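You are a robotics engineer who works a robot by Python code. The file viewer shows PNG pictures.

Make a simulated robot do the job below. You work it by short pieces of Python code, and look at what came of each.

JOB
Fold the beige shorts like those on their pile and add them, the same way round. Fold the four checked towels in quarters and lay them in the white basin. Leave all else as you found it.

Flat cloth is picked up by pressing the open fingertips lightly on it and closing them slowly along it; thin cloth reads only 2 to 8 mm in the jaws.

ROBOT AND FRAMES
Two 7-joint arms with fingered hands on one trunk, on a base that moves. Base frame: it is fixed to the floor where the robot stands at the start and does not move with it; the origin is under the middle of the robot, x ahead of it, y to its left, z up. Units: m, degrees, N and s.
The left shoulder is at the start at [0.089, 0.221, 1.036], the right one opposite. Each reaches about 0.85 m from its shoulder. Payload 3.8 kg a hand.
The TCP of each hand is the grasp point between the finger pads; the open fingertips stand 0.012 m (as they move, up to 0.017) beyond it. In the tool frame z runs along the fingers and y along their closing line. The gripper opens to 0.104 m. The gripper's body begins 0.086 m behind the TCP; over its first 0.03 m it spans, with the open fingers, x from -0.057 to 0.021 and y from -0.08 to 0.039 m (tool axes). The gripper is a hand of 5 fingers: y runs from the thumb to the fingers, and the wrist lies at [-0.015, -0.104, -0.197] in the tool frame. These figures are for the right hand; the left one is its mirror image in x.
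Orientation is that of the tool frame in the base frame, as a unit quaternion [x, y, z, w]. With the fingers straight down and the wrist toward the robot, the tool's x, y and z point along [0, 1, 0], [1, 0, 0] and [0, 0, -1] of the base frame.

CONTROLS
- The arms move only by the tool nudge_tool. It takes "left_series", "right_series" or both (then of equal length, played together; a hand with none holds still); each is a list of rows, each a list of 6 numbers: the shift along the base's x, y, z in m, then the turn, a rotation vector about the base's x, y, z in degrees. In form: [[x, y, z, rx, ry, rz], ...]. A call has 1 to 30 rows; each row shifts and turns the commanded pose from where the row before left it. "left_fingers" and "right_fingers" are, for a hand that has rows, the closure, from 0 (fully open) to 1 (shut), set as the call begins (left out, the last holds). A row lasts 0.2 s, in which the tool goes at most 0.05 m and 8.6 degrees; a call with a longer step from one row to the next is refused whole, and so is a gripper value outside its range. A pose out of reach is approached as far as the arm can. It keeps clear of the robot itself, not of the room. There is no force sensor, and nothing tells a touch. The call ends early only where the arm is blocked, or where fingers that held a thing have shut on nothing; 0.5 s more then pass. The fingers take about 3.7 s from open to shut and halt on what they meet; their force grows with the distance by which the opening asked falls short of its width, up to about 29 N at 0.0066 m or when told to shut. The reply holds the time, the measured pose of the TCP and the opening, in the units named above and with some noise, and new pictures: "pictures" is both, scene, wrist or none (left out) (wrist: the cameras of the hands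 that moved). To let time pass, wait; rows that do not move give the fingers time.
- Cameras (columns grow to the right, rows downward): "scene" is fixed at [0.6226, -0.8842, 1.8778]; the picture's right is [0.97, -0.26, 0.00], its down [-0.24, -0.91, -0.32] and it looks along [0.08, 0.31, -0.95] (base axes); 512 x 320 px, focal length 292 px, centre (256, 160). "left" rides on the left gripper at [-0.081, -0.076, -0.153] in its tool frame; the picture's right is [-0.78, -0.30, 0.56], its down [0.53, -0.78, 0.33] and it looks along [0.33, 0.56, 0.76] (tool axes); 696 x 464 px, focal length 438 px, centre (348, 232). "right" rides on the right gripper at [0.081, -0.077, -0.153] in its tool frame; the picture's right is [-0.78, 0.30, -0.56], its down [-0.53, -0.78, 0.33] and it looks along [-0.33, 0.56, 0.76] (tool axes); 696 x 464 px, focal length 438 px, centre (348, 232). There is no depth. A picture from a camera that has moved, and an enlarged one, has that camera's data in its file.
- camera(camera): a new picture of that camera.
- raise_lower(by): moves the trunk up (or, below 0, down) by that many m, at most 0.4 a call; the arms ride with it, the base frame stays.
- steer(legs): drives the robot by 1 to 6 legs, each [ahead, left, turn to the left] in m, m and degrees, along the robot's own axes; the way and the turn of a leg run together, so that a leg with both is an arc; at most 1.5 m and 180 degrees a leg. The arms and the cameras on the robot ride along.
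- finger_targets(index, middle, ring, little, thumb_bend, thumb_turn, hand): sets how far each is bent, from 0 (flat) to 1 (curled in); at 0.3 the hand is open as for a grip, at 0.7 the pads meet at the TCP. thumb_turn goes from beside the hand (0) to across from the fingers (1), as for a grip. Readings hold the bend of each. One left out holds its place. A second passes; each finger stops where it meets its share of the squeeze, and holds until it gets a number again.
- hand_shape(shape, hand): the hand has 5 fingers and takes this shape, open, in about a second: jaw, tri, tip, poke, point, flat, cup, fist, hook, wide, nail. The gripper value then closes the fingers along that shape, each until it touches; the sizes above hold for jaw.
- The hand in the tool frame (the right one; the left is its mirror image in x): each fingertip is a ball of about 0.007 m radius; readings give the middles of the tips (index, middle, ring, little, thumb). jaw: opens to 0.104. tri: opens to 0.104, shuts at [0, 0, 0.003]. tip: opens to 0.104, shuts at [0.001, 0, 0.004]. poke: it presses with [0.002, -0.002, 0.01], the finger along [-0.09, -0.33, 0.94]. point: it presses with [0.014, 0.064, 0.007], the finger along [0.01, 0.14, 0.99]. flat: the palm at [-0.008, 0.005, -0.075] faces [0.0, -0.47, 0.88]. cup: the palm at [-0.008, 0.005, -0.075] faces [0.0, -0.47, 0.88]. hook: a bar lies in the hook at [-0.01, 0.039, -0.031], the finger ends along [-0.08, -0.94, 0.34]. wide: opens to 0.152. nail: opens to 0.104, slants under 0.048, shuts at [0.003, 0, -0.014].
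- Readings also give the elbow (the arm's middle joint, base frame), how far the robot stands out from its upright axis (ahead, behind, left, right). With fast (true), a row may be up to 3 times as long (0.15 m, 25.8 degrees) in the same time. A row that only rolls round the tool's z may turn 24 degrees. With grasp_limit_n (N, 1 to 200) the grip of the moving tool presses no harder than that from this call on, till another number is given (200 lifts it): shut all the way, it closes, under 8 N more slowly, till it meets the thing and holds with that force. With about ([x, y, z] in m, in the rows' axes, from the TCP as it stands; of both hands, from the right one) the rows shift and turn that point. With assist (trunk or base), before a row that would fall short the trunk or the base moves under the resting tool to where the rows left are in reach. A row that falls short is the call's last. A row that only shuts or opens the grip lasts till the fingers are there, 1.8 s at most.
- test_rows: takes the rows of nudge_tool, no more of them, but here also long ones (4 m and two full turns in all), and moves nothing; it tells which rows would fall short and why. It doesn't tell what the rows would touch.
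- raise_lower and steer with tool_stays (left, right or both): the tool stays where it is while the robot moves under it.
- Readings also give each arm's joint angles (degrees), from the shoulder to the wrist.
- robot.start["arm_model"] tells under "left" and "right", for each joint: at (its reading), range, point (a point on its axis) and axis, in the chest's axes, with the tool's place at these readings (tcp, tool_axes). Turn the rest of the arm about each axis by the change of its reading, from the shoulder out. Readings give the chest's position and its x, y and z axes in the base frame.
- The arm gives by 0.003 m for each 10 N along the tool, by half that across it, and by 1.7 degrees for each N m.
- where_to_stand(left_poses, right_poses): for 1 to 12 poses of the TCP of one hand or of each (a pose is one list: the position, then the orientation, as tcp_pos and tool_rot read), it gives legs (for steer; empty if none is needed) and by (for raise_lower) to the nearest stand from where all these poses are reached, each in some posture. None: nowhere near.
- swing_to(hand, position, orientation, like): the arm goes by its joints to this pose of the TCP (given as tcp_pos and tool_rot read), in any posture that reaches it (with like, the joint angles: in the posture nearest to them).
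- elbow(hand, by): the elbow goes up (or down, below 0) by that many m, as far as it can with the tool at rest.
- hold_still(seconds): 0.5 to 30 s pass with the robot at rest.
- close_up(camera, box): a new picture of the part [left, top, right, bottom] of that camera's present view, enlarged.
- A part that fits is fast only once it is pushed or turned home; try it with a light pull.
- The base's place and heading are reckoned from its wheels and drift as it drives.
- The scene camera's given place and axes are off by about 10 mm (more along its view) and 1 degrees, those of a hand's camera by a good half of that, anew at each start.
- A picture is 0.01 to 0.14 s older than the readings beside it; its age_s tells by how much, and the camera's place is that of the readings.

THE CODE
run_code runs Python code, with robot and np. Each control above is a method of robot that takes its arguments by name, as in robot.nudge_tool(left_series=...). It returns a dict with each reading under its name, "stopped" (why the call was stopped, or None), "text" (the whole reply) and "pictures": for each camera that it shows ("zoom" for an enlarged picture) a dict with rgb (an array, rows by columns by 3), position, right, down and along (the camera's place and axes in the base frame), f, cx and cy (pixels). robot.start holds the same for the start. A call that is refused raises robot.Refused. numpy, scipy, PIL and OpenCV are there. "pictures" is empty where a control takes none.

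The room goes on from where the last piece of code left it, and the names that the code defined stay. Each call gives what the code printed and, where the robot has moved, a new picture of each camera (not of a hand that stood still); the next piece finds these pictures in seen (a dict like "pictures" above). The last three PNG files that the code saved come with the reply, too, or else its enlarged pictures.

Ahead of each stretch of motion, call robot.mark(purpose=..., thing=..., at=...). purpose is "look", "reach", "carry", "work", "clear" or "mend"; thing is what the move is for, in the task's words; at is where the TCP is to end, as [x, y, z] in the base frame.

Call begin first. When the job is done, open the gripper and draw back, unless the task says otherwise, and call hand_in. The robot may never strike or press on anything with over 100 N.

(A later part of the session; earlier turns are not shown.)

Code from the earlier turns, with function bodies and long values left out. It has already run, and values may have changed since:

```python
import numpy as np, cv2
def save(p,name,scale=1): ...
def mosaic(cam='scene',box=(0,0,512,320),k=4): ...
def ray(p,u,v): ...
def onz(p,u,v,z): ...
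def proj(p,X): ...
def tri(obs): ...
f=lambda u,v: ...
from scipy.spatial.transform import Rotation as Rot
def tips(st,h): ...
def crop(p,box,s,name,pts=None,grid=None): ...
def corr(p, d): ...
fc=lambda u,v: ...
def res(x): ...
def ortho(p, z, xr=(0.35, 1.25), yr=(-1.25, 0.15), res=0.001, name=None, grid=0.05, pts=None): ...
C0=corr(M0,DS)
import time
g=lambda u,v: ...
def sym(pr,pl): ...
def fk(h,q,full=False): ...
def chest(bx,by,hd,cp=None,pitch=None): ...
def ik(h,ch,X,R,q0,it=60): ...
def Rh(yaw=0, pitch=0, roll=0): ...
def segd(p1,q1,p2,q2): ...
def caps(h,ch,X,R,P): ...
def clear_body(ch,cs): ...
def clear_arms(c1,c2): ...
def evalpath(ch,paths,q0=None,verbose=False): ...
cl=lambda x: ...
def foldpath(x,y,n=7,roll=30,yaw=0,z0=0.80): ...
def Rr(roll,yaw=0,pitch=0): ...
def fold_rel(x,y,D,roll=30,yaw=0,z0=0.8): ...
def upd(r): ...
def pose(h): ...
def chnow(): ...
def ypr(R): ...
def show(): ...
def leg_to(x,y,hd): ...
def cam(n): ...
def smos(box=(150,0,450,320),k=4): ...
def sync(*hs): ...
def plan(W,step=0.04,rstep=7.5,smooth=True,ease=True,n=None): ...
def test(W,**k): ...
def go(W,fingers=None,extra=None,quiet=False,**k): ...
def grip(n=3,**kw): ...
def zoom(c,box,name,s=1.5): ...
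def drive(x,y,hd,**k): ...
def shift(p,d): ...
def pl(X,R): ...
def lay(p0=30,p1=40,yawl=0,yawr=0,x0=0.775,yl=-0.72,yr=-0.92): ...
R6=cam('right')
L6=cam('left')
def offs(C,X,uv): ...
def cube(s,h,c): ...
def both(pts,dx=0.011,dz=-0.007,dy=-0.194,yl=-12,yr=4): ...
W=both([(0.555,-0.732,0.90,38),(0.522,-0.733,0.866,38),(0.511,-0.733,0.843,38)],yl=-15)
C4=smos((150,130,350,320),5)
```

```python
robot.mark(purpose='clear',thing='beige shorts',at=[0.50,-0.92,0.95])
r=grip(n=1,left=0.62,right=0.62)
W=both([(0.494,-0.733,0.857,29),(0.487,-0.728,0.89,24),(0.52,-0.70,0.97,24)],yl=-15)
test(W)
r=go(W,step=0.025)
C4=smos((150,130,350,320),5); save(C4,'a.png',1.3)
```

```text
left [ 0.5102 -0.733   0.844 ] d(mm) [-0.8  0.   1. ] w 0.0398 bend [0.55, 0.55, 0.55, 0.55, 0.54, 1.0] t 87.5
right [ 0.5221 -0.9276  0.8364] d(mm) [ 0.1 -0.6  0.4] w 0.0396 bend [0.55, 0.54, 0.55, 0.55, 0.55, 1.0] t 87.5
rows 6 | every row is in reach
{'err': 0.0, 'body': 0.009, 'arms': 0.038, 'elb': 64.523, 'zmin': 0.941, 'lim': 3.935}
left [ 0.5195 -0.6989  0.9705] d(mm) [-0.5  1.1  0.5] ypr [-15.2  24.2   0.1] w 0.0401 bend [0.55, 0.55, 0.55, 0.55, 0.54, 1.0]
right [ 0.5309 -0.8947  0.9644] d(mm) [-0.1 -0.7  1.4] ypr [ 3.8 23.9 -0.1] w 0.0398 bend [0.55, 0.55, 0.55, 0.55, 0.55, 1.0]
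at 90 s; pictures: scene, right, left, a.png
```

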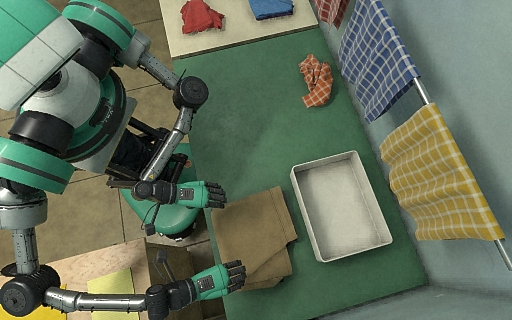

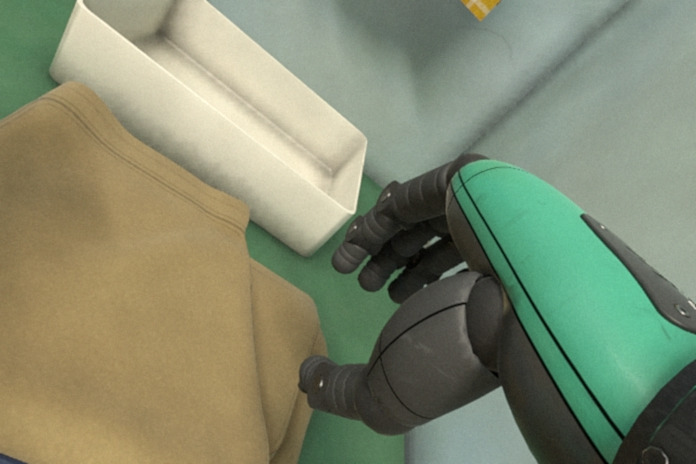

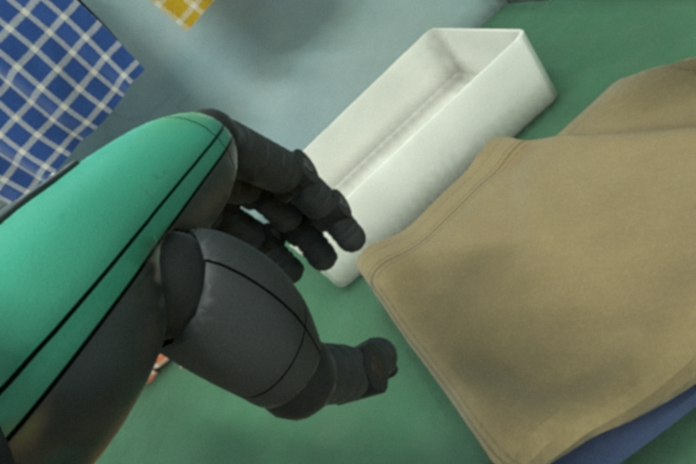

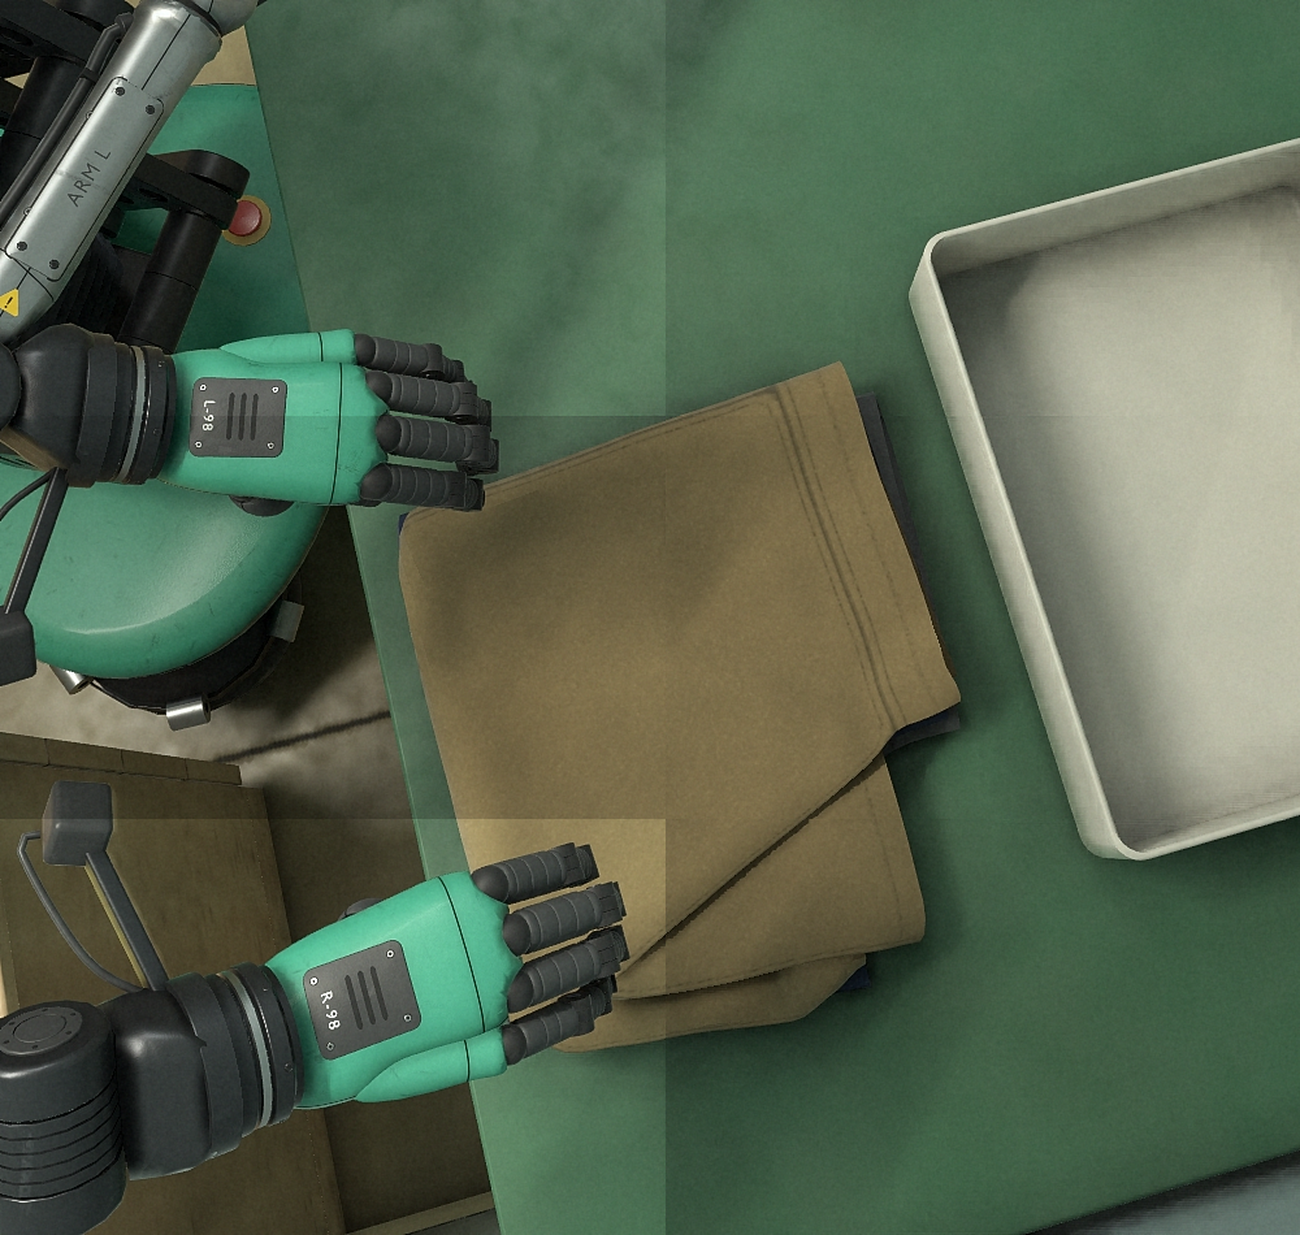

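```python
L7=cam('left');R7=cam('right')
zoom('scene',[395,60,465,135],'a.png',2.6)
zoom('scene',[400,190,512,275],'b.png',2.6)
zoom('left',[0,0,260,230],'c.png',1.8);
```

```text
at 90 s; pictures: a.png, b.png, c.png
```

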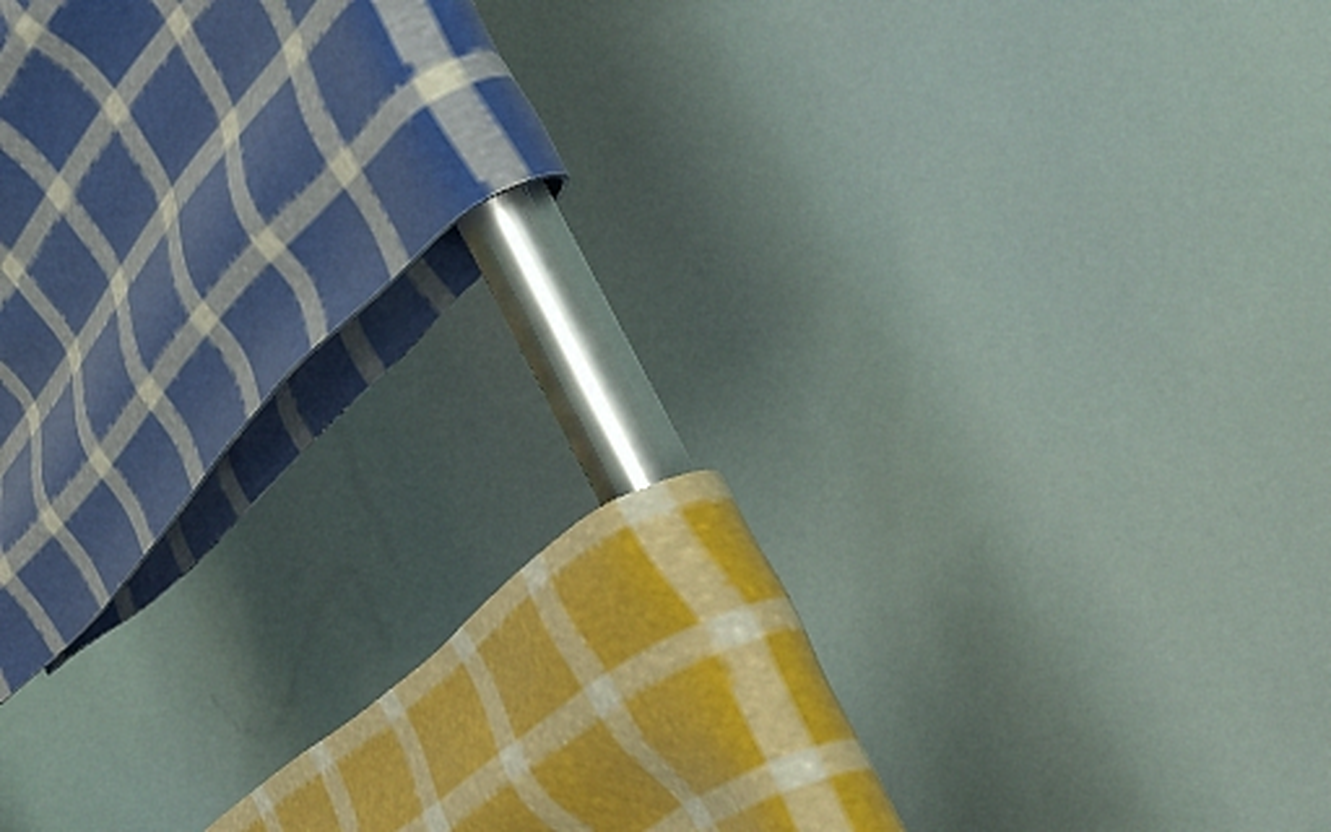

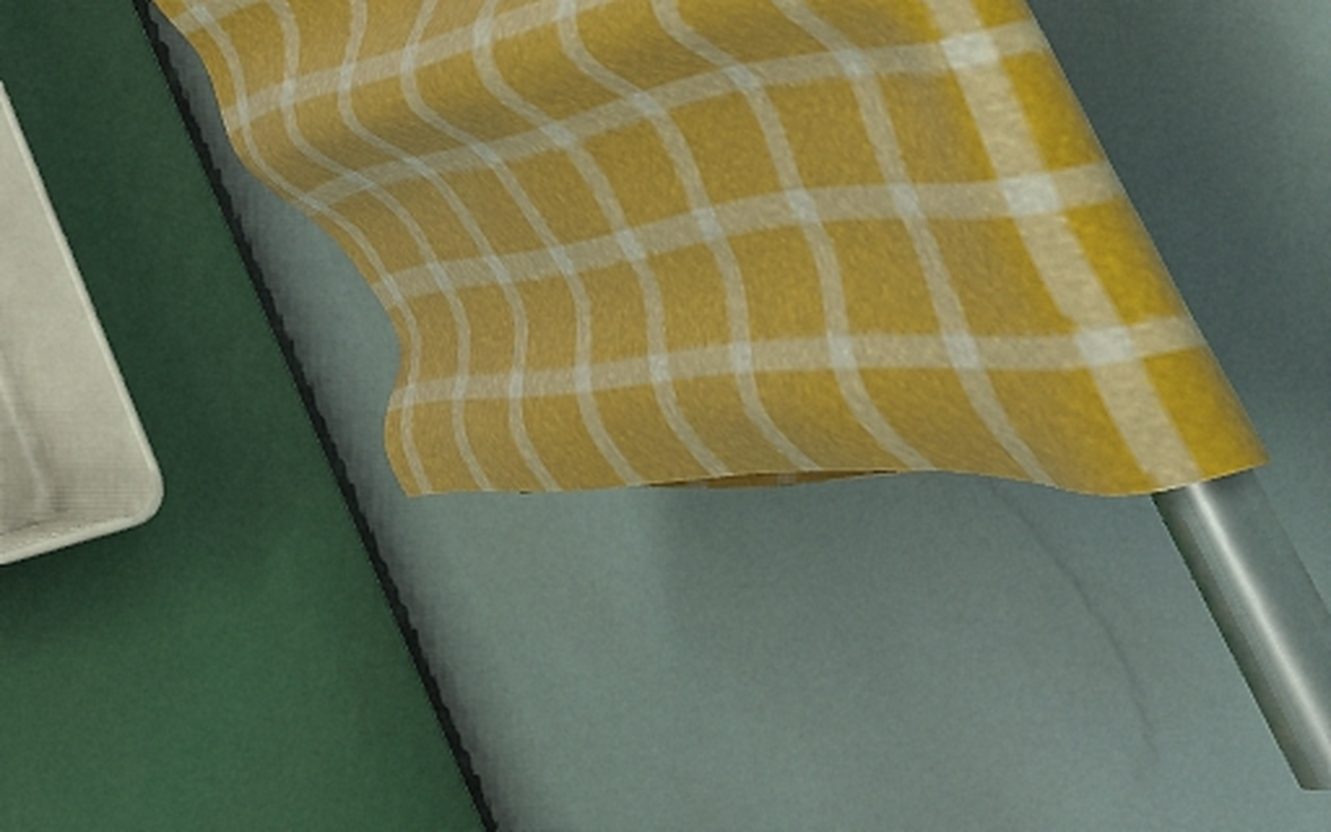

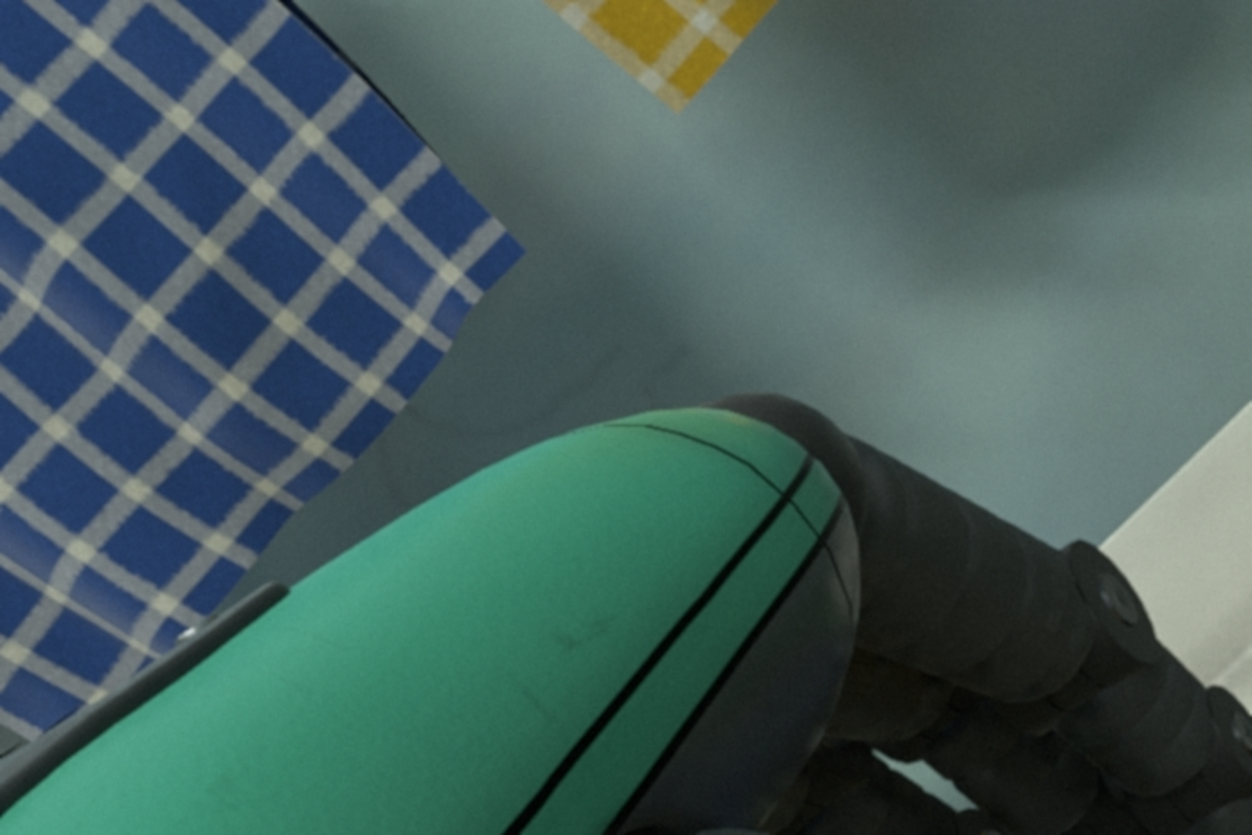

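```python
zoom('scene',[345,70,425,130],'a.png',2.6)
zoom('scene',[305,0,375,50],'b.png',2.6)
Zo=zoom('scene',[285,48,350,113],'c.png',3.2);
```

```text
at 90 s; pictures: a.png, b.png, c.png
```

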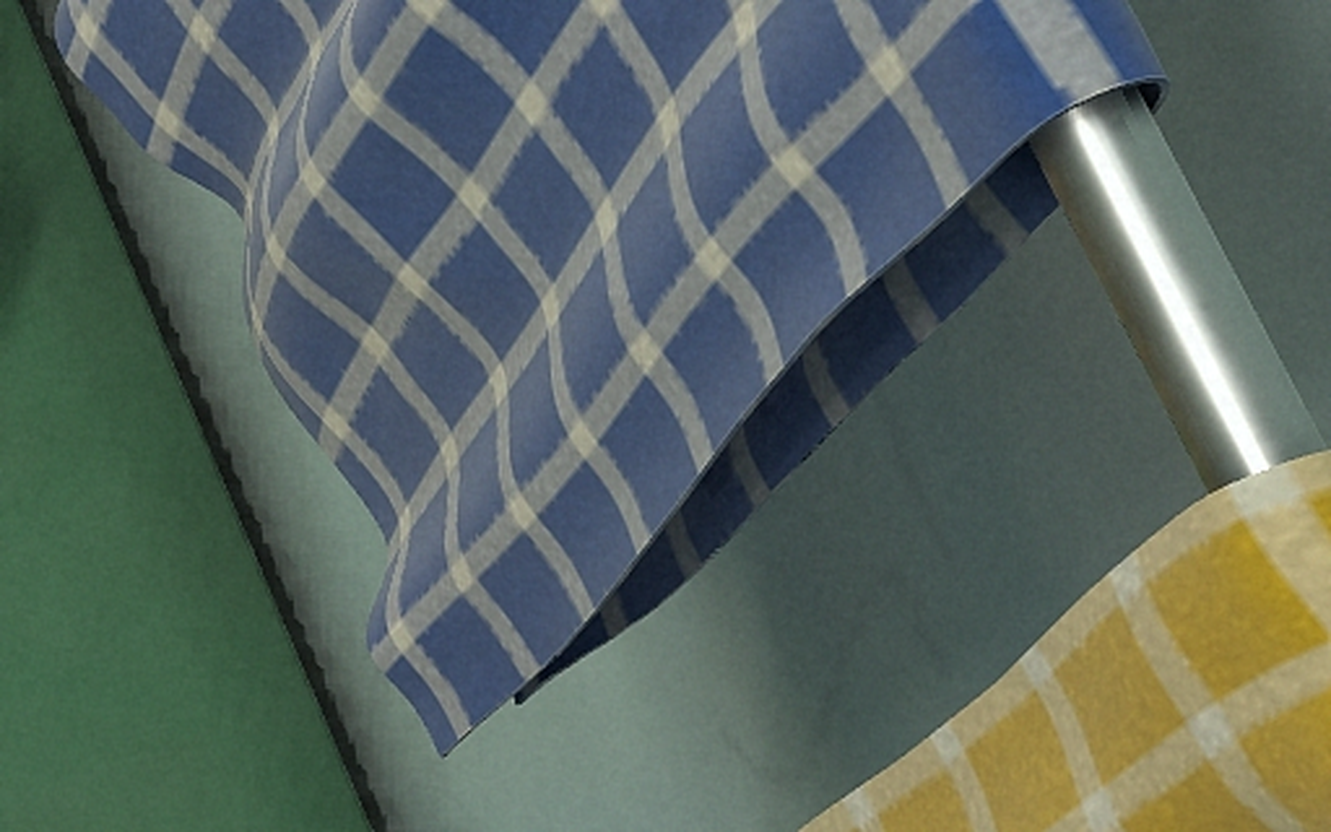

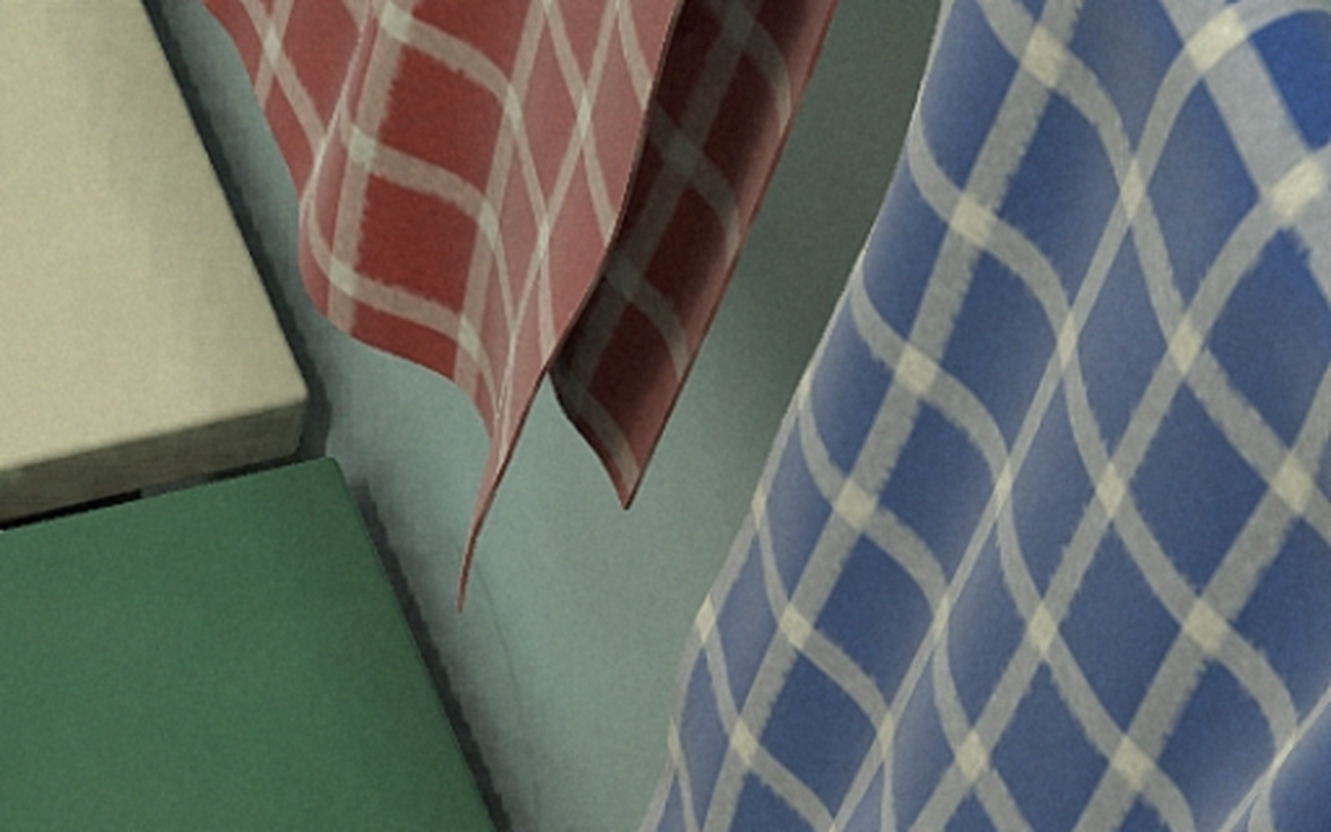

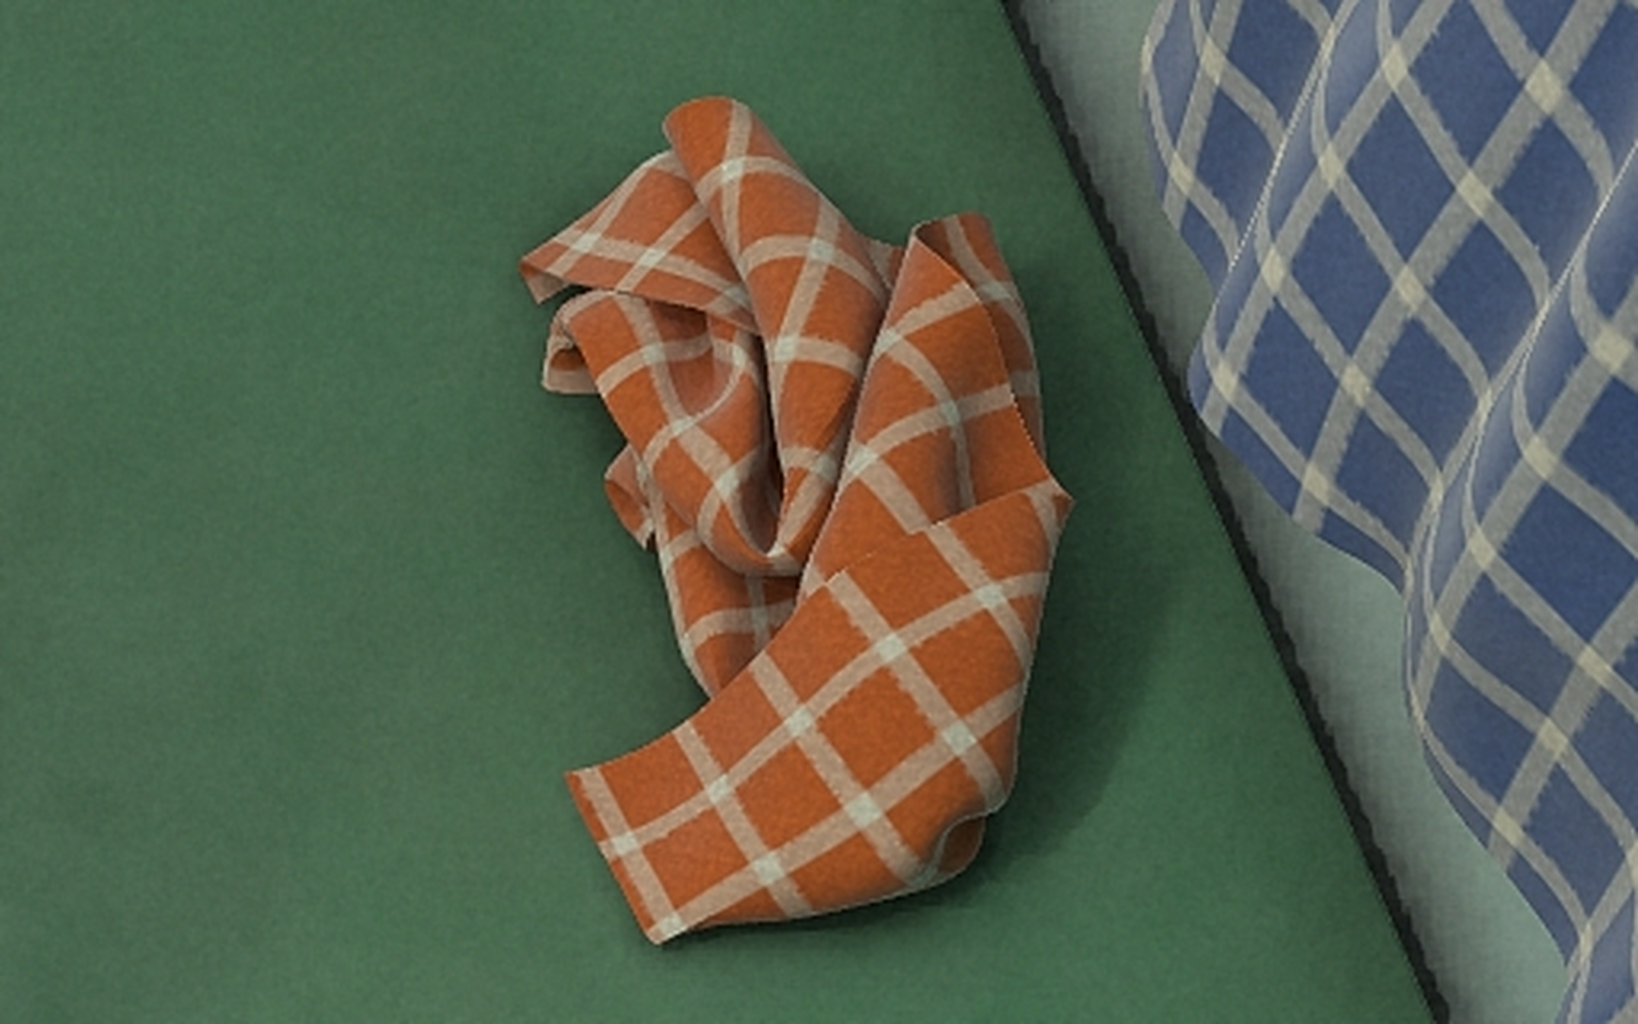

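```python
def onx(p,u,v,x):
    o,d=ray(p,u,v); return o+d*(x-o[0])/d[0]
OFL=np.array([-0.006,-0.004,0]);OFR=np.array([-0.001,-0.002,0])
Zb=zoom('scene',[345,70,425,130],'t.png',1); Zy=zoom('scene',[400,190,512,275],'t.png',1); Zl=zoom('left',[0,0,260,230],'t.png',1); Zm=zoom('scene',[395,60,465,135],'t.png',1); Zr_=zoom('scene',[305,0,375,50],'t.png',1)
print('blue front R corner',tri([(Zb,443/2.6,757/2.6),(shift(Zl,-OFL),524/1.8,252/1.8)]))
print('yellow front R',tri([(Zy,408/2.6,495/2.6),(shift(R6,-OFR),391.5,158)]),'L',tri([(C0,1517,589),(shift(L6,-OFL),291,143)]))
for x in [1.03,1.04,1.05,1.06]:
    print(x,'blue back',onx(Zb,517/2.6,703/2.6,x).round(3),'yellow back',onx(Zy,523/2.6,493/2.6,x).round(3),'rail c',onx(Zm,580/2.6,340/2.6,x).round(3),onx(Zy,1255/2.6,600/2.6,x).round(3),'red f',onx(Zr_,461/2.6,611/2.6,x).round(3),'red b',onx(Zr_,627/2.6,510/2.6,x).round(3))
crop(R6,(180,0,696,200),2.8,'a.png',None,20)
crop(L6,(0,0,500,220),2.8,'b.png',None,20)
import os; os.remove('t.png')
```

```text
blue front R corner (array([ 1.02018951, -0.60748069,  1.10410148]), array([0.0016, 0.0016]))
yellow front R (array([ 1.03025771, -0.94201882,  1.08370486]), array([0.0024, 0.0024])) L (array([ 1.02262914, -0.6818337 ,  1.10342751]), array([0.0035, 0.0035]))
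1.03 blue back [ 1.03  -0.604  1.121] yellow back [ 1.03  -0.942  1.138] rail c [ 1.03  -0.647  1.342] [ 1.03  -0.973  1.344] red f [ 1.03  -0.244  1.057] red b [ 1.03  -0.289  1.132]
1.04 blue back [ 1.04  -0.598  1.103] yellow back [ 1.04  -0.944  1.12 ] rail c [ 1.04  -0.641  1.33 ] [ 1.04  -0.975  1.331] red f [ 1.04  -0.229  1.038] red b [ 1.04  -0.274  1.114]
1.05 blue back [ 1.05  -0.591  1.085] yellow back [ 1.05  -0.945  1.102] rail c [ 1.05  -0.635  1.317] [ 1.05  -0.977  1.319] red f [ 1.05  -0.213  1.018] red b [ 1.05  -0.26   1.096]
1.06 blue back [ 1.06  -0.584  1.067] yellow back [ 1.06  -0.947  1.085] rail c [ 1.06  -0.63   1.304] [ 1.06  -0.98   1.306] red f [ 1.06  -0.198  0.998] red b [ 1.06  -0.245  1.078]
at 90 s; pictures: a.png, b.png
```

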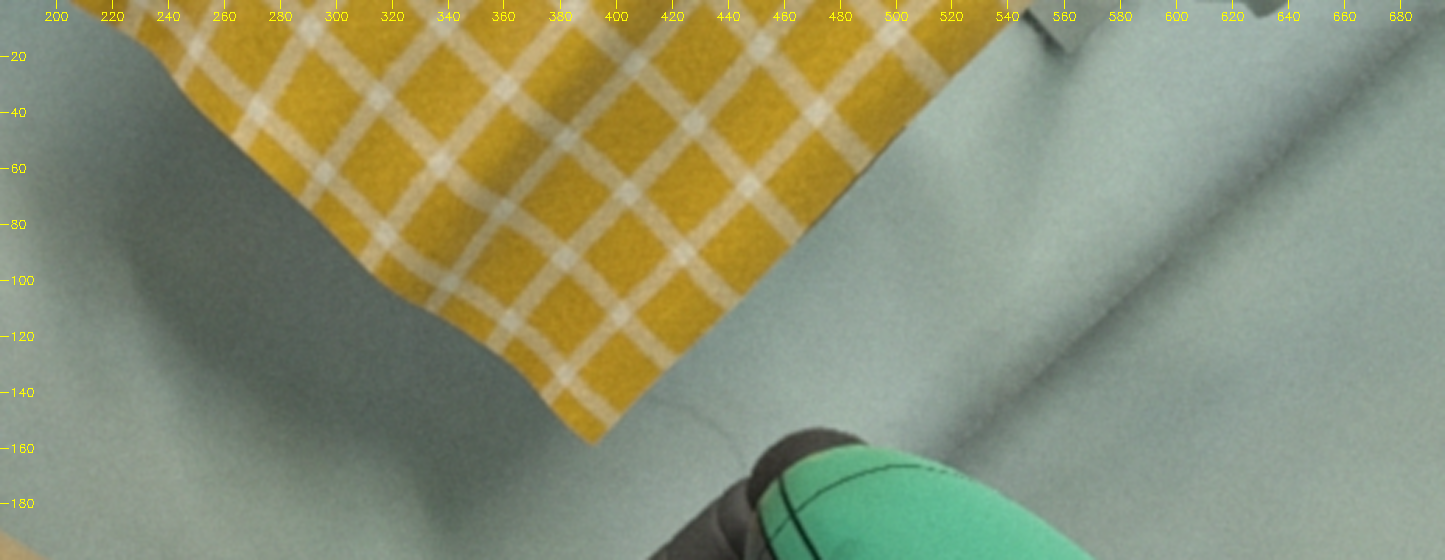

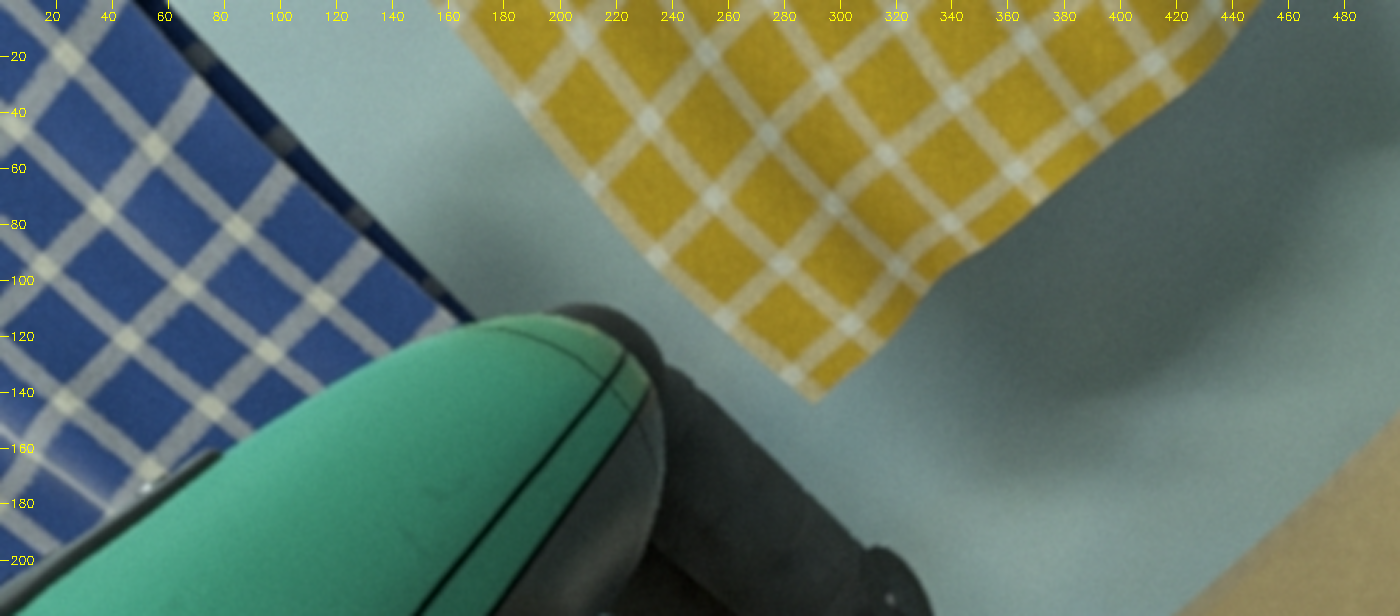

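```python
L6m=shift(L6,-OFL);R6m=shift(R6,-OFR)
def match(pa,A,pb,B,lim=0.006):
    for b in B:
        res_=[tri([(pa,*a),(pb,*b)]) for a in A]
        k=int(np.argmin([r[1][0] for r in res_])); print(b,'->',k,res_[k][0].round(3),res_[k][1][0], '| next',np.sort([r[1][0] for r in res_])[1])
s26=lambda L:[(u/2.6,v/2.6) for u,v in L]
print('yellow right stripe')
for a,b in zip(s26([(408,395),(460,388),(517,382),(583,374),(658,364),(742,353)]),[(382,135),(402,112),(425,91),(447,66),(472,39),(497,12)]): print(tri([(Zy,*a),(R6m,*b)]))
print('blue front right stripe')
A=s26([(400,637),(461,578),(519,512),(581,441),(647,353),(713,260),(795,169),(890,63)])
for a,b in zip(A[1:],[(115,107),(85,81),(55,52),(24,21)]): print(tri([(Zb,*a),(L6m,*b)]))
for a,b in zip(A,[(450,275),(383,208),(311,135),(232,64)]): print(tri([(Zb,*a),(shift(Zl,-OFL),b[0]/1.8,b[1]/1.8)]))
print('blue back edge')
match(Zb,s26([(1018,243),(927,337),(840,421),(760,501),(695,572),(620,632)]),L6m,[(75,17),(104,48),(131,75),(155,100)])
print('rail end',tri([(C0,2046,1082),(R6m,566,8)]))
for x in [1.02,1.03]:
    print('blue L corner',[onx(C0,*q,x).round(3) for q in [(1353,212),(1365,298)]])
```

```text
yellow right stripe
(array([ 1.03516755, -0.91853168,  1.09452848]), array([0.0033, 0.0033]))
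(array([ 1.03229332, -0.91819636,  1.1252565 ]), array([0.0026, 0.0026]))
(array([ 1.02979392, -0.91983446,  1.15455673]), array([0.0036, 0.0036]))
(array([ 1.02886159, -0.91993555,  1.18374779]), array([0.003, 0.003]))
(array([ 1.02794218, -0.92037221,  1.21403043]), array([0.0029, 0.0029]))
(array([ 1.028556  , -0.92105012,  1.24254439]), array([0.0029, 0.0029]))
blue front right stripe
(array([ 0.97113843, -0.61345214,  1.22618628]), array([0.0043, 0.0043]))
(array([ 0.97071277, -0.61390813,  1.25239534]), array([0.0052, 0.0052]))
(array([ 0.97059518, -0.61511762,  1.27841242]), array([0.0053, 0.0053]))
(array([ 0.97140327, -0.61542385,  1.30450231]), array([0.0043, 0.0043]))
(array([ 1.01592132, -0.58403692,  1.11524159]), array([0.0019, 0.0019]))
(array([ 1.01789706, -0.58552991,  1.143     ]), array([0.0017, 0.0017]))
(array([ 1.01830677, -0.5870867 ,  1.17169361]), array([0.0021, 0.0021]))
(array([ 1.01895158, -0.58735923,  1.19979219]), array([0.0015, 0.0015]))
blue back edge
(75, 17) -> 1 [ 1.021 -0.625  1.298] 0.0001 | next 0.0019
(104, 48) -> 2 [ 1.021 -0.623  1.269] 0.0001 | next 0.0019
(131, 75) -> 3 [ 1.02  -0.623  1.24 ] 0.0001 | next 0.0022
(155, 100) -> 4 [ 1.02  -0.622  1.213] 0.0003 | next 0.0014
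rail end (array([ 1.07228741, -0.99886938,  1.29122342]), array([0.018, 0.018]))
blue L corner [array([ 1.02 , -0.346,  1.1  ]), array([ 1.02 , -0.403,  1.065])]
blue L corner [array([ 1.03 , -0.333,  1.081]), array([ 1.03 , -0.391,  1.044])]
at 90 s; pictures: none, as the robot has not moved
```

```python
B=s26([(1018,243),(927,337),(840,421),(760,501),(695,572),(620,632)])
for i,b in enumerate([(75,17),(104,48),(131,75),(155,100)]):
    print([ (k,*[np.round(v,3) for v in tri([(Zb,*B[k]),(L6m,*b)])]) for k in range(i+1,min(i+4,6))])
print()
for i,b in enumerate([(115,107),(85,81),(55,52),(24,21)]):
    print([ (k,*[np.round(v,3) for v in tri([(Zb,*A[k]),(L6m,*b)])]) for k in range(max(0,i-1),i+2)])
print()
for x in [1.02,1.03,1.04,1.05]:
    print(x,[onx(Zb,*b,x)[2].round(3) for b in B],onx(Zb,517/2.6,703/2.6,x).round(3))
```

```text
[(1, array([ 1.021, -0.625,  1.298]), array([0., 0.])), (2, array([ 1.004, -0.632,  1.293]), array([0.002, 0.002])), (3, array([ 0.989, -0.638,  1.289]), array([0.004, 0.004]))]
[(2, array([ 1.021, -0.623,  1.269]), array([0., 0.])), (3, array([ 1.004, -0.63 ,  1.265]), array([0.002, 0.002])), (4, array([ 0.99 , -0.637,  1.262]), array([0.004, 0.004]))]
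[(3, array([ 1.02 , -0.623,  1.24 ]), array([0., 0.])), (4, array([ 1.005, -0.629,  1.238]), array([0.002, 0.002])), (5, array([ 0.989, -0.635,  1.236]), array([0.003, 0.003]))]
[(4, array([ 1.02 , -0.622,  1.213]), array([0., 0.])), (5, array([ 1.003, -0.628,  1.212]), array([0.001, 0.001]))]

[(0, array([ 0.957, -0.62 ,  1.225]), array([0.005, 0.005])), (1, array([ 0.971, -0.613,  1.226]), array([0.004, 0.004]))]
[(0, array([ 0.944, -0.627,  1.247]), array([0.008, 0.008])), (1, array([ 0.957, -0.621,  1.25 ]), array([0.007, 0.007])), (2, array([ 0.971, -0.614,  1.252]), array([0.005, 0.005]))]
[(1, array([ 0.945, -0.628,  1.272]), array([0.008, 0.008])), (2, array([ 0.957, -0.622,  1.275]), array([0.007, 0.007])), (3, array([ 0.971, -0.615,  1.278]), array([0.005, 0.005]))]
[(2, array([ 0.945, -0.629,  1.295]), array([0.008, 0.008])), (3, array([ 0.958, -0.623,  1.3  ]), array([0.007, 0.007])), (4, array([ 0.971, -0.615,  1.305]), array([0.004, 0.004]))]

1.02 [np.float64(1.328), np.float64(1.3), np.float64(1.27), np.float64(1.241), np.float64(1.214), np.float64(1.184)] [ 1.02  -0.611  1.14 ]
1.03 [np.float64(1.315), np.float64(1.285), np.float64(1.255), np.float64(1.225), np.float64(1.198), np.float64(1.167)] [ 1.03  -0.604  1.121]
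1.04 [np.float64(1.301), np.float64(1.271), np.float64(1.24), np.float64(1.209), np.float64(1.181), np.float64(1.149)] [ 1.04  -0.598  1.103]
1.05 [np.float64(1.288), np.float64(1.257), np.float64(1.225), np.float64(1.194), np.float64(1.165), np.float64(1.132)] [ 1.05  -0.591  1.085]
at 90 s; pictures: none, as the robot has not moved
```

```python
def CHm(dz):
    return ([float(np.interp(dz,[-0.13,0,0.16,0.33],[0.10,0.0508,-0.0096,-0.03])),0,float(np.interp(dz,[-0.13,0,0.16,0.33],[0.91,1.0466,1.2168,1.385]))],float(np.interp(dz,[-0.13,0,0.16,0.33],[25,16.1,4.4,0])))
A_=np.array
def P_rail(yl,yr,p=50): return {h:[(A_([1.04,y,1.335]),Rh(0,p)),(A_([0.82,y,1.37]),Rh(0,p-10))] for h,y in(('left',yl),('right',yr))}
def P_lay(c,psi,sp=0.235):
    u=A_([np.cos(np.radians(psi)),np.sin(np.radians(psi)),0]); n=A_([-u[1],u[0],0]); c=A_([c[0],c[1],0])
    return {h:[(c+0.15*u+s*sp/2*n+[0,0,1.04],Rh(psi,35)),(c+0.02*u+s*sp/2*n+[0,0,0.92],Rh(psi,38)),(c-0.105*u+s*sp/2*n+[0,0,0.82],Rh(psi,40)),(c-0.13*u+s*sp/2*n+[0,0,0.85],Rh(psi,28))] for h,s in(('left',1),('right',-1))}
def P_pinch(c,yaw,sp=0.185):
    u=A_([np.cos(np.radians(yaw)),np.sin(np.radians(yaw)),0]); n=A_([-u[1],u[0],0]); c=A_([c[0],c[1],0])
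    return {h:[(c+s*sp/2*n+[0,0,0.79],Rh(yaw-13*s,0)),(c+s*sp/2*n+[0,0,0.96],Rh(yaw-13*s,15))] for h,s in(('left',1),('right',-1))}
def P_basin(sp=0.185):
    return {h:[(A_([1.02,-0.775+s*sp/2,0.94]),Rh(-12*s,48)),(A_([0.965,-0.775+s*sp/2,0.87]),Rh(-12*s,34)),(A_([0.915,-0.775+s*sp/2,0.83]),Rh(-12*s,20))] for h,s in(('left',1),('right',-1))}
def ok(w): return w['err']<0.003 and w['body']>0.0
fm=lambda w:' '.join('%s %.3f'%(k,v) for k,v in w.items())
t0=time.time()
print('basin')
for dz in [0,0.08,0.16]:
  for bx,by in [(0.24,-0.37),(0.27,-0.38),(0.30,-0.40),(0.30,-0.44)]:
    for hd in [-30,-22,-15,-8]:
        w=evalpath(chest(bx,by,hd,*CHm(dz)),P_basin())
        if ok(w):
            wb=evalpath(chest(bx,by,hd,*CHm(dz)),P_rail(-0.355,-0.588)); wy=evalpath(chest(bx,by,hd,*CHm(dz)),P_rail(-0.70,-0.93))
            print(dz,bx,by,hd,fm(w),'| blue',round(wb['err'],3),'yellow',round(wy['err'],3))
print(time.time()-t0)
for P in (P_basin(),P_rail(-0.70,-0.93)):
    print(robot.where_to_stand(left_poses=[pl(*a) for a in P['left']],right_poses=[pl(*a) for a in P['right']])['text'])
```

```text
basin
0 0.27 -0.38 -15 err 0.000 body 0.164 arms 0.034 elb 41.584 zmin 0.923 lim 15.681 | blue 0.005 yellow 0.167
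0 0.3 -0.4 -30 err 0.000 body 0.207 arms 0.034 elb 23.517 zmin 0.915 lim 21.517 | blue 0.086 yellow 0.025
0 0.3 -0.4 -22 err 0.000 body 0.206 arms 0.034 elb 48.958 zmin 0.924 lim 29.096 | blue 1.028 yellow 0.063
0 0.3 -0.4 -15 err 0.000 body 0.182 arms 0.034 elb 60.869 zmin 0.929 lim 22.071 | blue 0.0 yellow 0.149
0 0.3 -0.4 -8 err 0.000 body 0.148 arms 0.034 elb 52.030 zmin 0.931 lim 10.732 | blue 0.0 yellow 0.241
0 0.3 -0.44 -30 err 0.000 body 0.224 arms 0.034 elb 41.152 zmin 0.915 lim 10.756 | blue 0.131 yellow 0.106
0 0.3 -0.44 -22 err 0.000 body 0.213 arms 0.034 elb 58.332 zmin 0.919 lim 2.506 | blue 0.025 yellow 0.026
0.08 0.3 -0.4 -15 err 0.000 body 0.159 arms 0.034 elb 37.845 zmin 0.975 lim 16.198 | blue 0.0 yellow 0.149
0.08 0.3 -0.44 -22 err 0.000 body 0.205 arms 0.034 elb 32.122 zmin 0.965 lim 18.118 | blue 0.0 yellow 0.07
0.08 0.3 -0.44 -15 err 0.000 body 0.183 arms 0.034 elb 49.988 zmin 0.975 lim 12.662 | blue 0.0 yellow 0.099
0.08 0.3 -0.44 -8 err 0.000 body 0.153 arms 0.034 elb 47.606 zmin 0.975 lim 8.062 | blue 0.0 yellow 0.194
1.7132132053375244
legs: [[0.15, 0.0, 0.0], [0.0, 0.0, 15.0]]
by: -0.2
legs: None
by: None
at 90 s; pictures: scene
```

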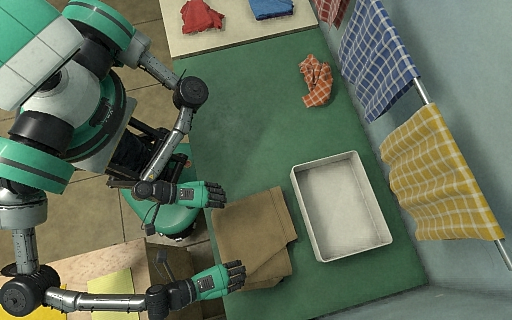

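```python
def Ry(p,a): return Rh(0,p)@Rot.from_euler('y',a,degrees=True).as_matrix()
print(Ry(50,20)[:,2])
t0=time.time()
print('yellow')
for dz in [0,0.08,0.16]:
  for bx,by in [(0.32,-0.43),(0.33,-0.46)]:
    for hd in [-32,-25,-18]:
      for a in [0,-15,-25]:
        P={h:[(A_([1.04,y,1.335]),Ry(52,a))] for h,y in(('left',-0.70),('right',-0.93))}
        w=evalpath(chest(bx,by,hd,*CHm(dz)),P)
        if w['err']<0.012: print(dz,bx,by,hd,a,fm(w))
print(time.time()-t0)
res_=[]
for dz in [0,0.08]:
 for c in [(0.76,-0.36),(0.80,-0.40),(0.78,-0.25)]:
  for psi,hds in [(-45,[-30,-20,-10]),(-60,[-45,-35,-25]),(-30,[-20,-10,0]),(45,[10,20,30]),(30,[-10,0,10])]:
   for hd in hds:
    for dist in [0.55,0.62]:
      for lat in [-0.06,0,0.06]:
        u=A_([np.cos(np.radians(hd)),np.sin(np.radians(hd))]); b=A_(c)-dist*u+lat*A_([-u[1],u[0]])
        if b[0]>0.29 or b[1]<-0.38 or (b[1]>-0.2 and b[0]>0.2): continue
        ch=chest(b[0],b[1],hd,*CHm(dz))
        w2=evalpath(ch,P_pinch(c,psi+90 if psi<0 else psi-90))
        if not ok(w2): continue
        w=evalpath(ch,P_lay(c,psi))
        if ok(w): print(dz,c,psi,hd,b.round(2),'|',fm(w),'|',fm(w2))
print(time.time()-t0)
```

```text
[ 0.71984631  0.34202014 -0.60402277]
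yellow
0 0.32 -0.43 -18 -25 err 0.001 body 0.108 arms 0.064 elb 10.928 zmin 1.175 lim 8.928
0 0.33 -0.46 -18 -15 err 0.000 body 0.110 arms 0.041 elb 29.135 zmin 1.169 lim 20.922
0 0.33 -0.46 -18 -25 err 0.000 body 0.139 arms 0.064 elb 36.102 zmin 1.161 lim 27.575
0.08 0.32 -0.43 -18 -15 err 0.000 body 0.135 arms 0.041 elb 26.843 zmin 1.221 lim 18.032
0.08 0.32 -0.43 -18 -25 err 0.000 body 0.167 arms 0.064 elb 35.211 zmin 1.213 lim 25.551
0.08 0.33 -0.46 -25 -15 err 0.000 body 0.164 arms 0.041 elb 15.992 zmin 1.209 lim 13.992
0.08 0.33 -0.46 -25 -25 err 0.000 body 0.178 arms 0.064 elb 27.935 zmin 1.192 lim 25.935
0.08 0.33 -0.46 -18 0 err 0.000 body 0.115 arms 0.024 elb 27.846 zmin 1.214 lim 13.813
0.08 0.33 -0.46 -18 -15 err 0.000 body 0.168 arms 0.041 elb 43.695 zmin 1.204 lim 26.937
0.08 0.33 -0.46 -18 -25 err 0.000 body 0.192 arms 0.064 elb 47.775 zmin 1.202 lim 32.874
0.16 0.32 -0.43 -25 -25 err 0.011 body 0.178 arms 9.000 elb 9.164 zmin 1.243 lim 7.164
0.16 0.32 -0.43 -18 -15 err 0.000 body 0.168 arms 0.041 elb 28.836 zmin 1.270 lim 19.676
0.16 0.32 -0.43 -18 -25 err 0.000 body 0.193 arms 0.064 elb 36.011 zmin 1.258 lim 26.598
0.16 0.33 -0.46 -25 -15 err 0.000 body 0.196 arms 0.041 elb 19.592 zmin 1.253 lim 17.592
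0.16 0.33 -0.46 -25 -25 err 0.000 body 0.203 arms 0.064 elb 28.728 zmin 1.236 lim 26.728
0.16 0.33 -0.46 -18 0 err 0.000 body 0.154 arms 0.024 elb 30.287 zmin 1.258 lim 16.104
0.16 0.33 -0.46 -18 -15 err 0.000 body 0.197 arms 0.041 elb 45.338 zmin 1.257 lim 28.470
0.16 0.33 -0.46 -18 -25 err 0.000 body 0.216 arms 0.064 elb 48.869 zmin 1.246 lim 34.031
1.3110020160675049
0 (0.76, -0.36) -45 -20 [ 0.2  -0.09] | err 0.002 body 0.046 arms 0.029 elb 58.225 zmin 0.748 lim 1.000 | err 0.000 body 0.082 arms 0.018 elb 34.321 zmin 0.984 lim 6.942
0 (0.76, -0.36) -45 -10 [ 0.14 -0.31] | err 0.001 body 0.050 arms 0.029 elb 55.011 zmin 0.904 lim 1.000 | err 0.000 body 0.130 arms 0.018 elb 44.175 zmin 0.977 lim 8.509
0 (0.76, -0.36) -60 -25 [ 0.17 -0.15] | err 0.001 body 0.050 arms 0.029 elb 55.011 zmin 0.904 lim 1.000 | err 0.000 body 0.130 arms 0.018 elb 44.175 zmin 0.977 lim 8.509
0 (0.76, -0.36) 30 -10 [ 0.15 -0.25] | err 0.001 body 0.053 arms 0.029 elb 45.388 zmin 0.904 lim 1.000 | err 0.000 body 0.119 arms 0.018 elb 57.051 zmin 0.969 lim 10.645
0 (0.8, -0.4) -45 -10 [ 0.18 -0.35] | err 0.001 body 0.050 arms 0.029 elb 55.011 zmin 0.904 lim 1.000 | err 0.000 body 0.130 arms 0.018 elb 44.175 zmin 0.977 lim 8.509
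0 (0.8, -0.4) 30 -10 [ 0.19 -0.29] | err 0.001 body 0.053 arms 0.029 elb 45.388 zmin 0.904 lim 1.000 | err 0.000 body 0.119 arms 0.018 elb 57.051 zmin 0.969 lim 10.645
0 (0.78, -0.25) -45 -10 [ 0.16 -0.2 ] | err 0.001 body 0.050 arms 0.029 elb 55.011 zmin 0.904 lim 1.000 | err 0.000 body 0.130 arms 0.018 elb 44.175 zmin 0.977 lim 8.509
0 (0.78, -0.25) -60 -25 [ 0.19 -0.04] | err 0.001 body 0.050 arms 0.029 elb 55.011 zmin 0.904 lim 1.000 | err 0.000 body 0.130 arms 0.018 elb 44.175 zmin 0.977 lim 8.509
0 (0.78, -0.25) 45 10 [ 0.16 -0.3 ] | err 0.001 body 0.051 arms 0.029 elb 55.061 zmin 0.904 lim 1.000 | err 0.000 body 0.130 arms 0.018 elb 44.121 zmin 0.977 lim 8.506
0 (0.78, -0.25) 30 -10 [ 0.17 -0.14] | err 0.001 body 0.053 arms 0.029 elb 45.388 zmin 0.904 lim 1.000 | err 0.000 body 0.119 arms 0.018 elb 57.051 zmin 0.969 lim 10.645
0.08 (0.76, -0.36) -45 -10 [ 0.16 -0.19] | err 0.000 body 0.025 arms 0.029 elb 30.272 zmin 0.833 lim 4.565 | err 0.003 body 0.162 arms 0.018 elb 12.996 zmin 0.987 lim 7.608
0.08 (0.76, -0.36) -30 -10 [ 0.22 -0.26] | err 0.000 body 0.002 arms 0.029 elb 85.302 zmin 0.836 lim 6.730 | err 0.000 body 0.116 arms 0.018 elb 41.169 zmin 0.987 lim 9.574
0.08 (0.76, -0.36) -30 -10 [ 0.23 -0.21] | err 0.000 body 0.031 arms 0.029 elb 81.190 zmin 0.867 lim 1.138 | err 0.000 body 0.102 arms 0.018 elb 44.779 zmin 0.987 lim 7.925
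0.08 (0.8, -0.4) -45 -10 [ 0.2  -0.23] | err 0.000 body 0.025 arms 0.029 elb 30.272 zmin 0.833 lim 4.565 | err 0.003 body 0.162 arms 0.018 elb 12.996 zmin 0.987 lim 7.608
0.08 (0.8, -0.4) -30 -20 [ 0.28 -0.21] | err 0.000 body 0.039 arms 0.029 elb 92.293 zmin 0.888 lim 1.000 | err 0.002 body 0.109 arms 0.013 elb 11.203 zmin 0.987 lim 8.071
0.08 (0.8, -0.4) -30 -10 [ 0.26 -0.3 ] | err 0.000 body 0.002 arms 0.029 elb 85.302 zmin 0.836 lim 6.730 | err 0.000 body 0.116 arms 0.018 elb 41.169 zmin 0.987 lim 9.574
0.08 (0.8, -0.4) -30 -10 [ 0.27 -0.25] | err 0.000 body 0.031 arms 0.029 elb 81.190 zmin 0.867 lim 1.138 | err 0.000 body 0.102 arms 0.018 elb 44.779 zmin 0.987 lim 7.925
0.08 (0.78, -0.25) -45 -10 [ 0.18 -0.08] | err 0.000 body 0.025 arms 0.029 elb 30.272 zmin 0.833 lim 4.565 | err 0.003 body 0.162 arms 0.018 elb 12.996 zmin 0.987 lim 7.608
0.08 (0.78, -0.25) 30 10 [ 0.24 -0.35] | err 0.000 body 0.002 arms 0.029 elb 85.337 zmin 0.836 lim 6.732 | err 0.000 body 0.116 arms 0.018 elb 41.113 zmin 0.987 lim 9.591
12.372082471847534
at 90 s; pictures: none, as the robot has not moved
```

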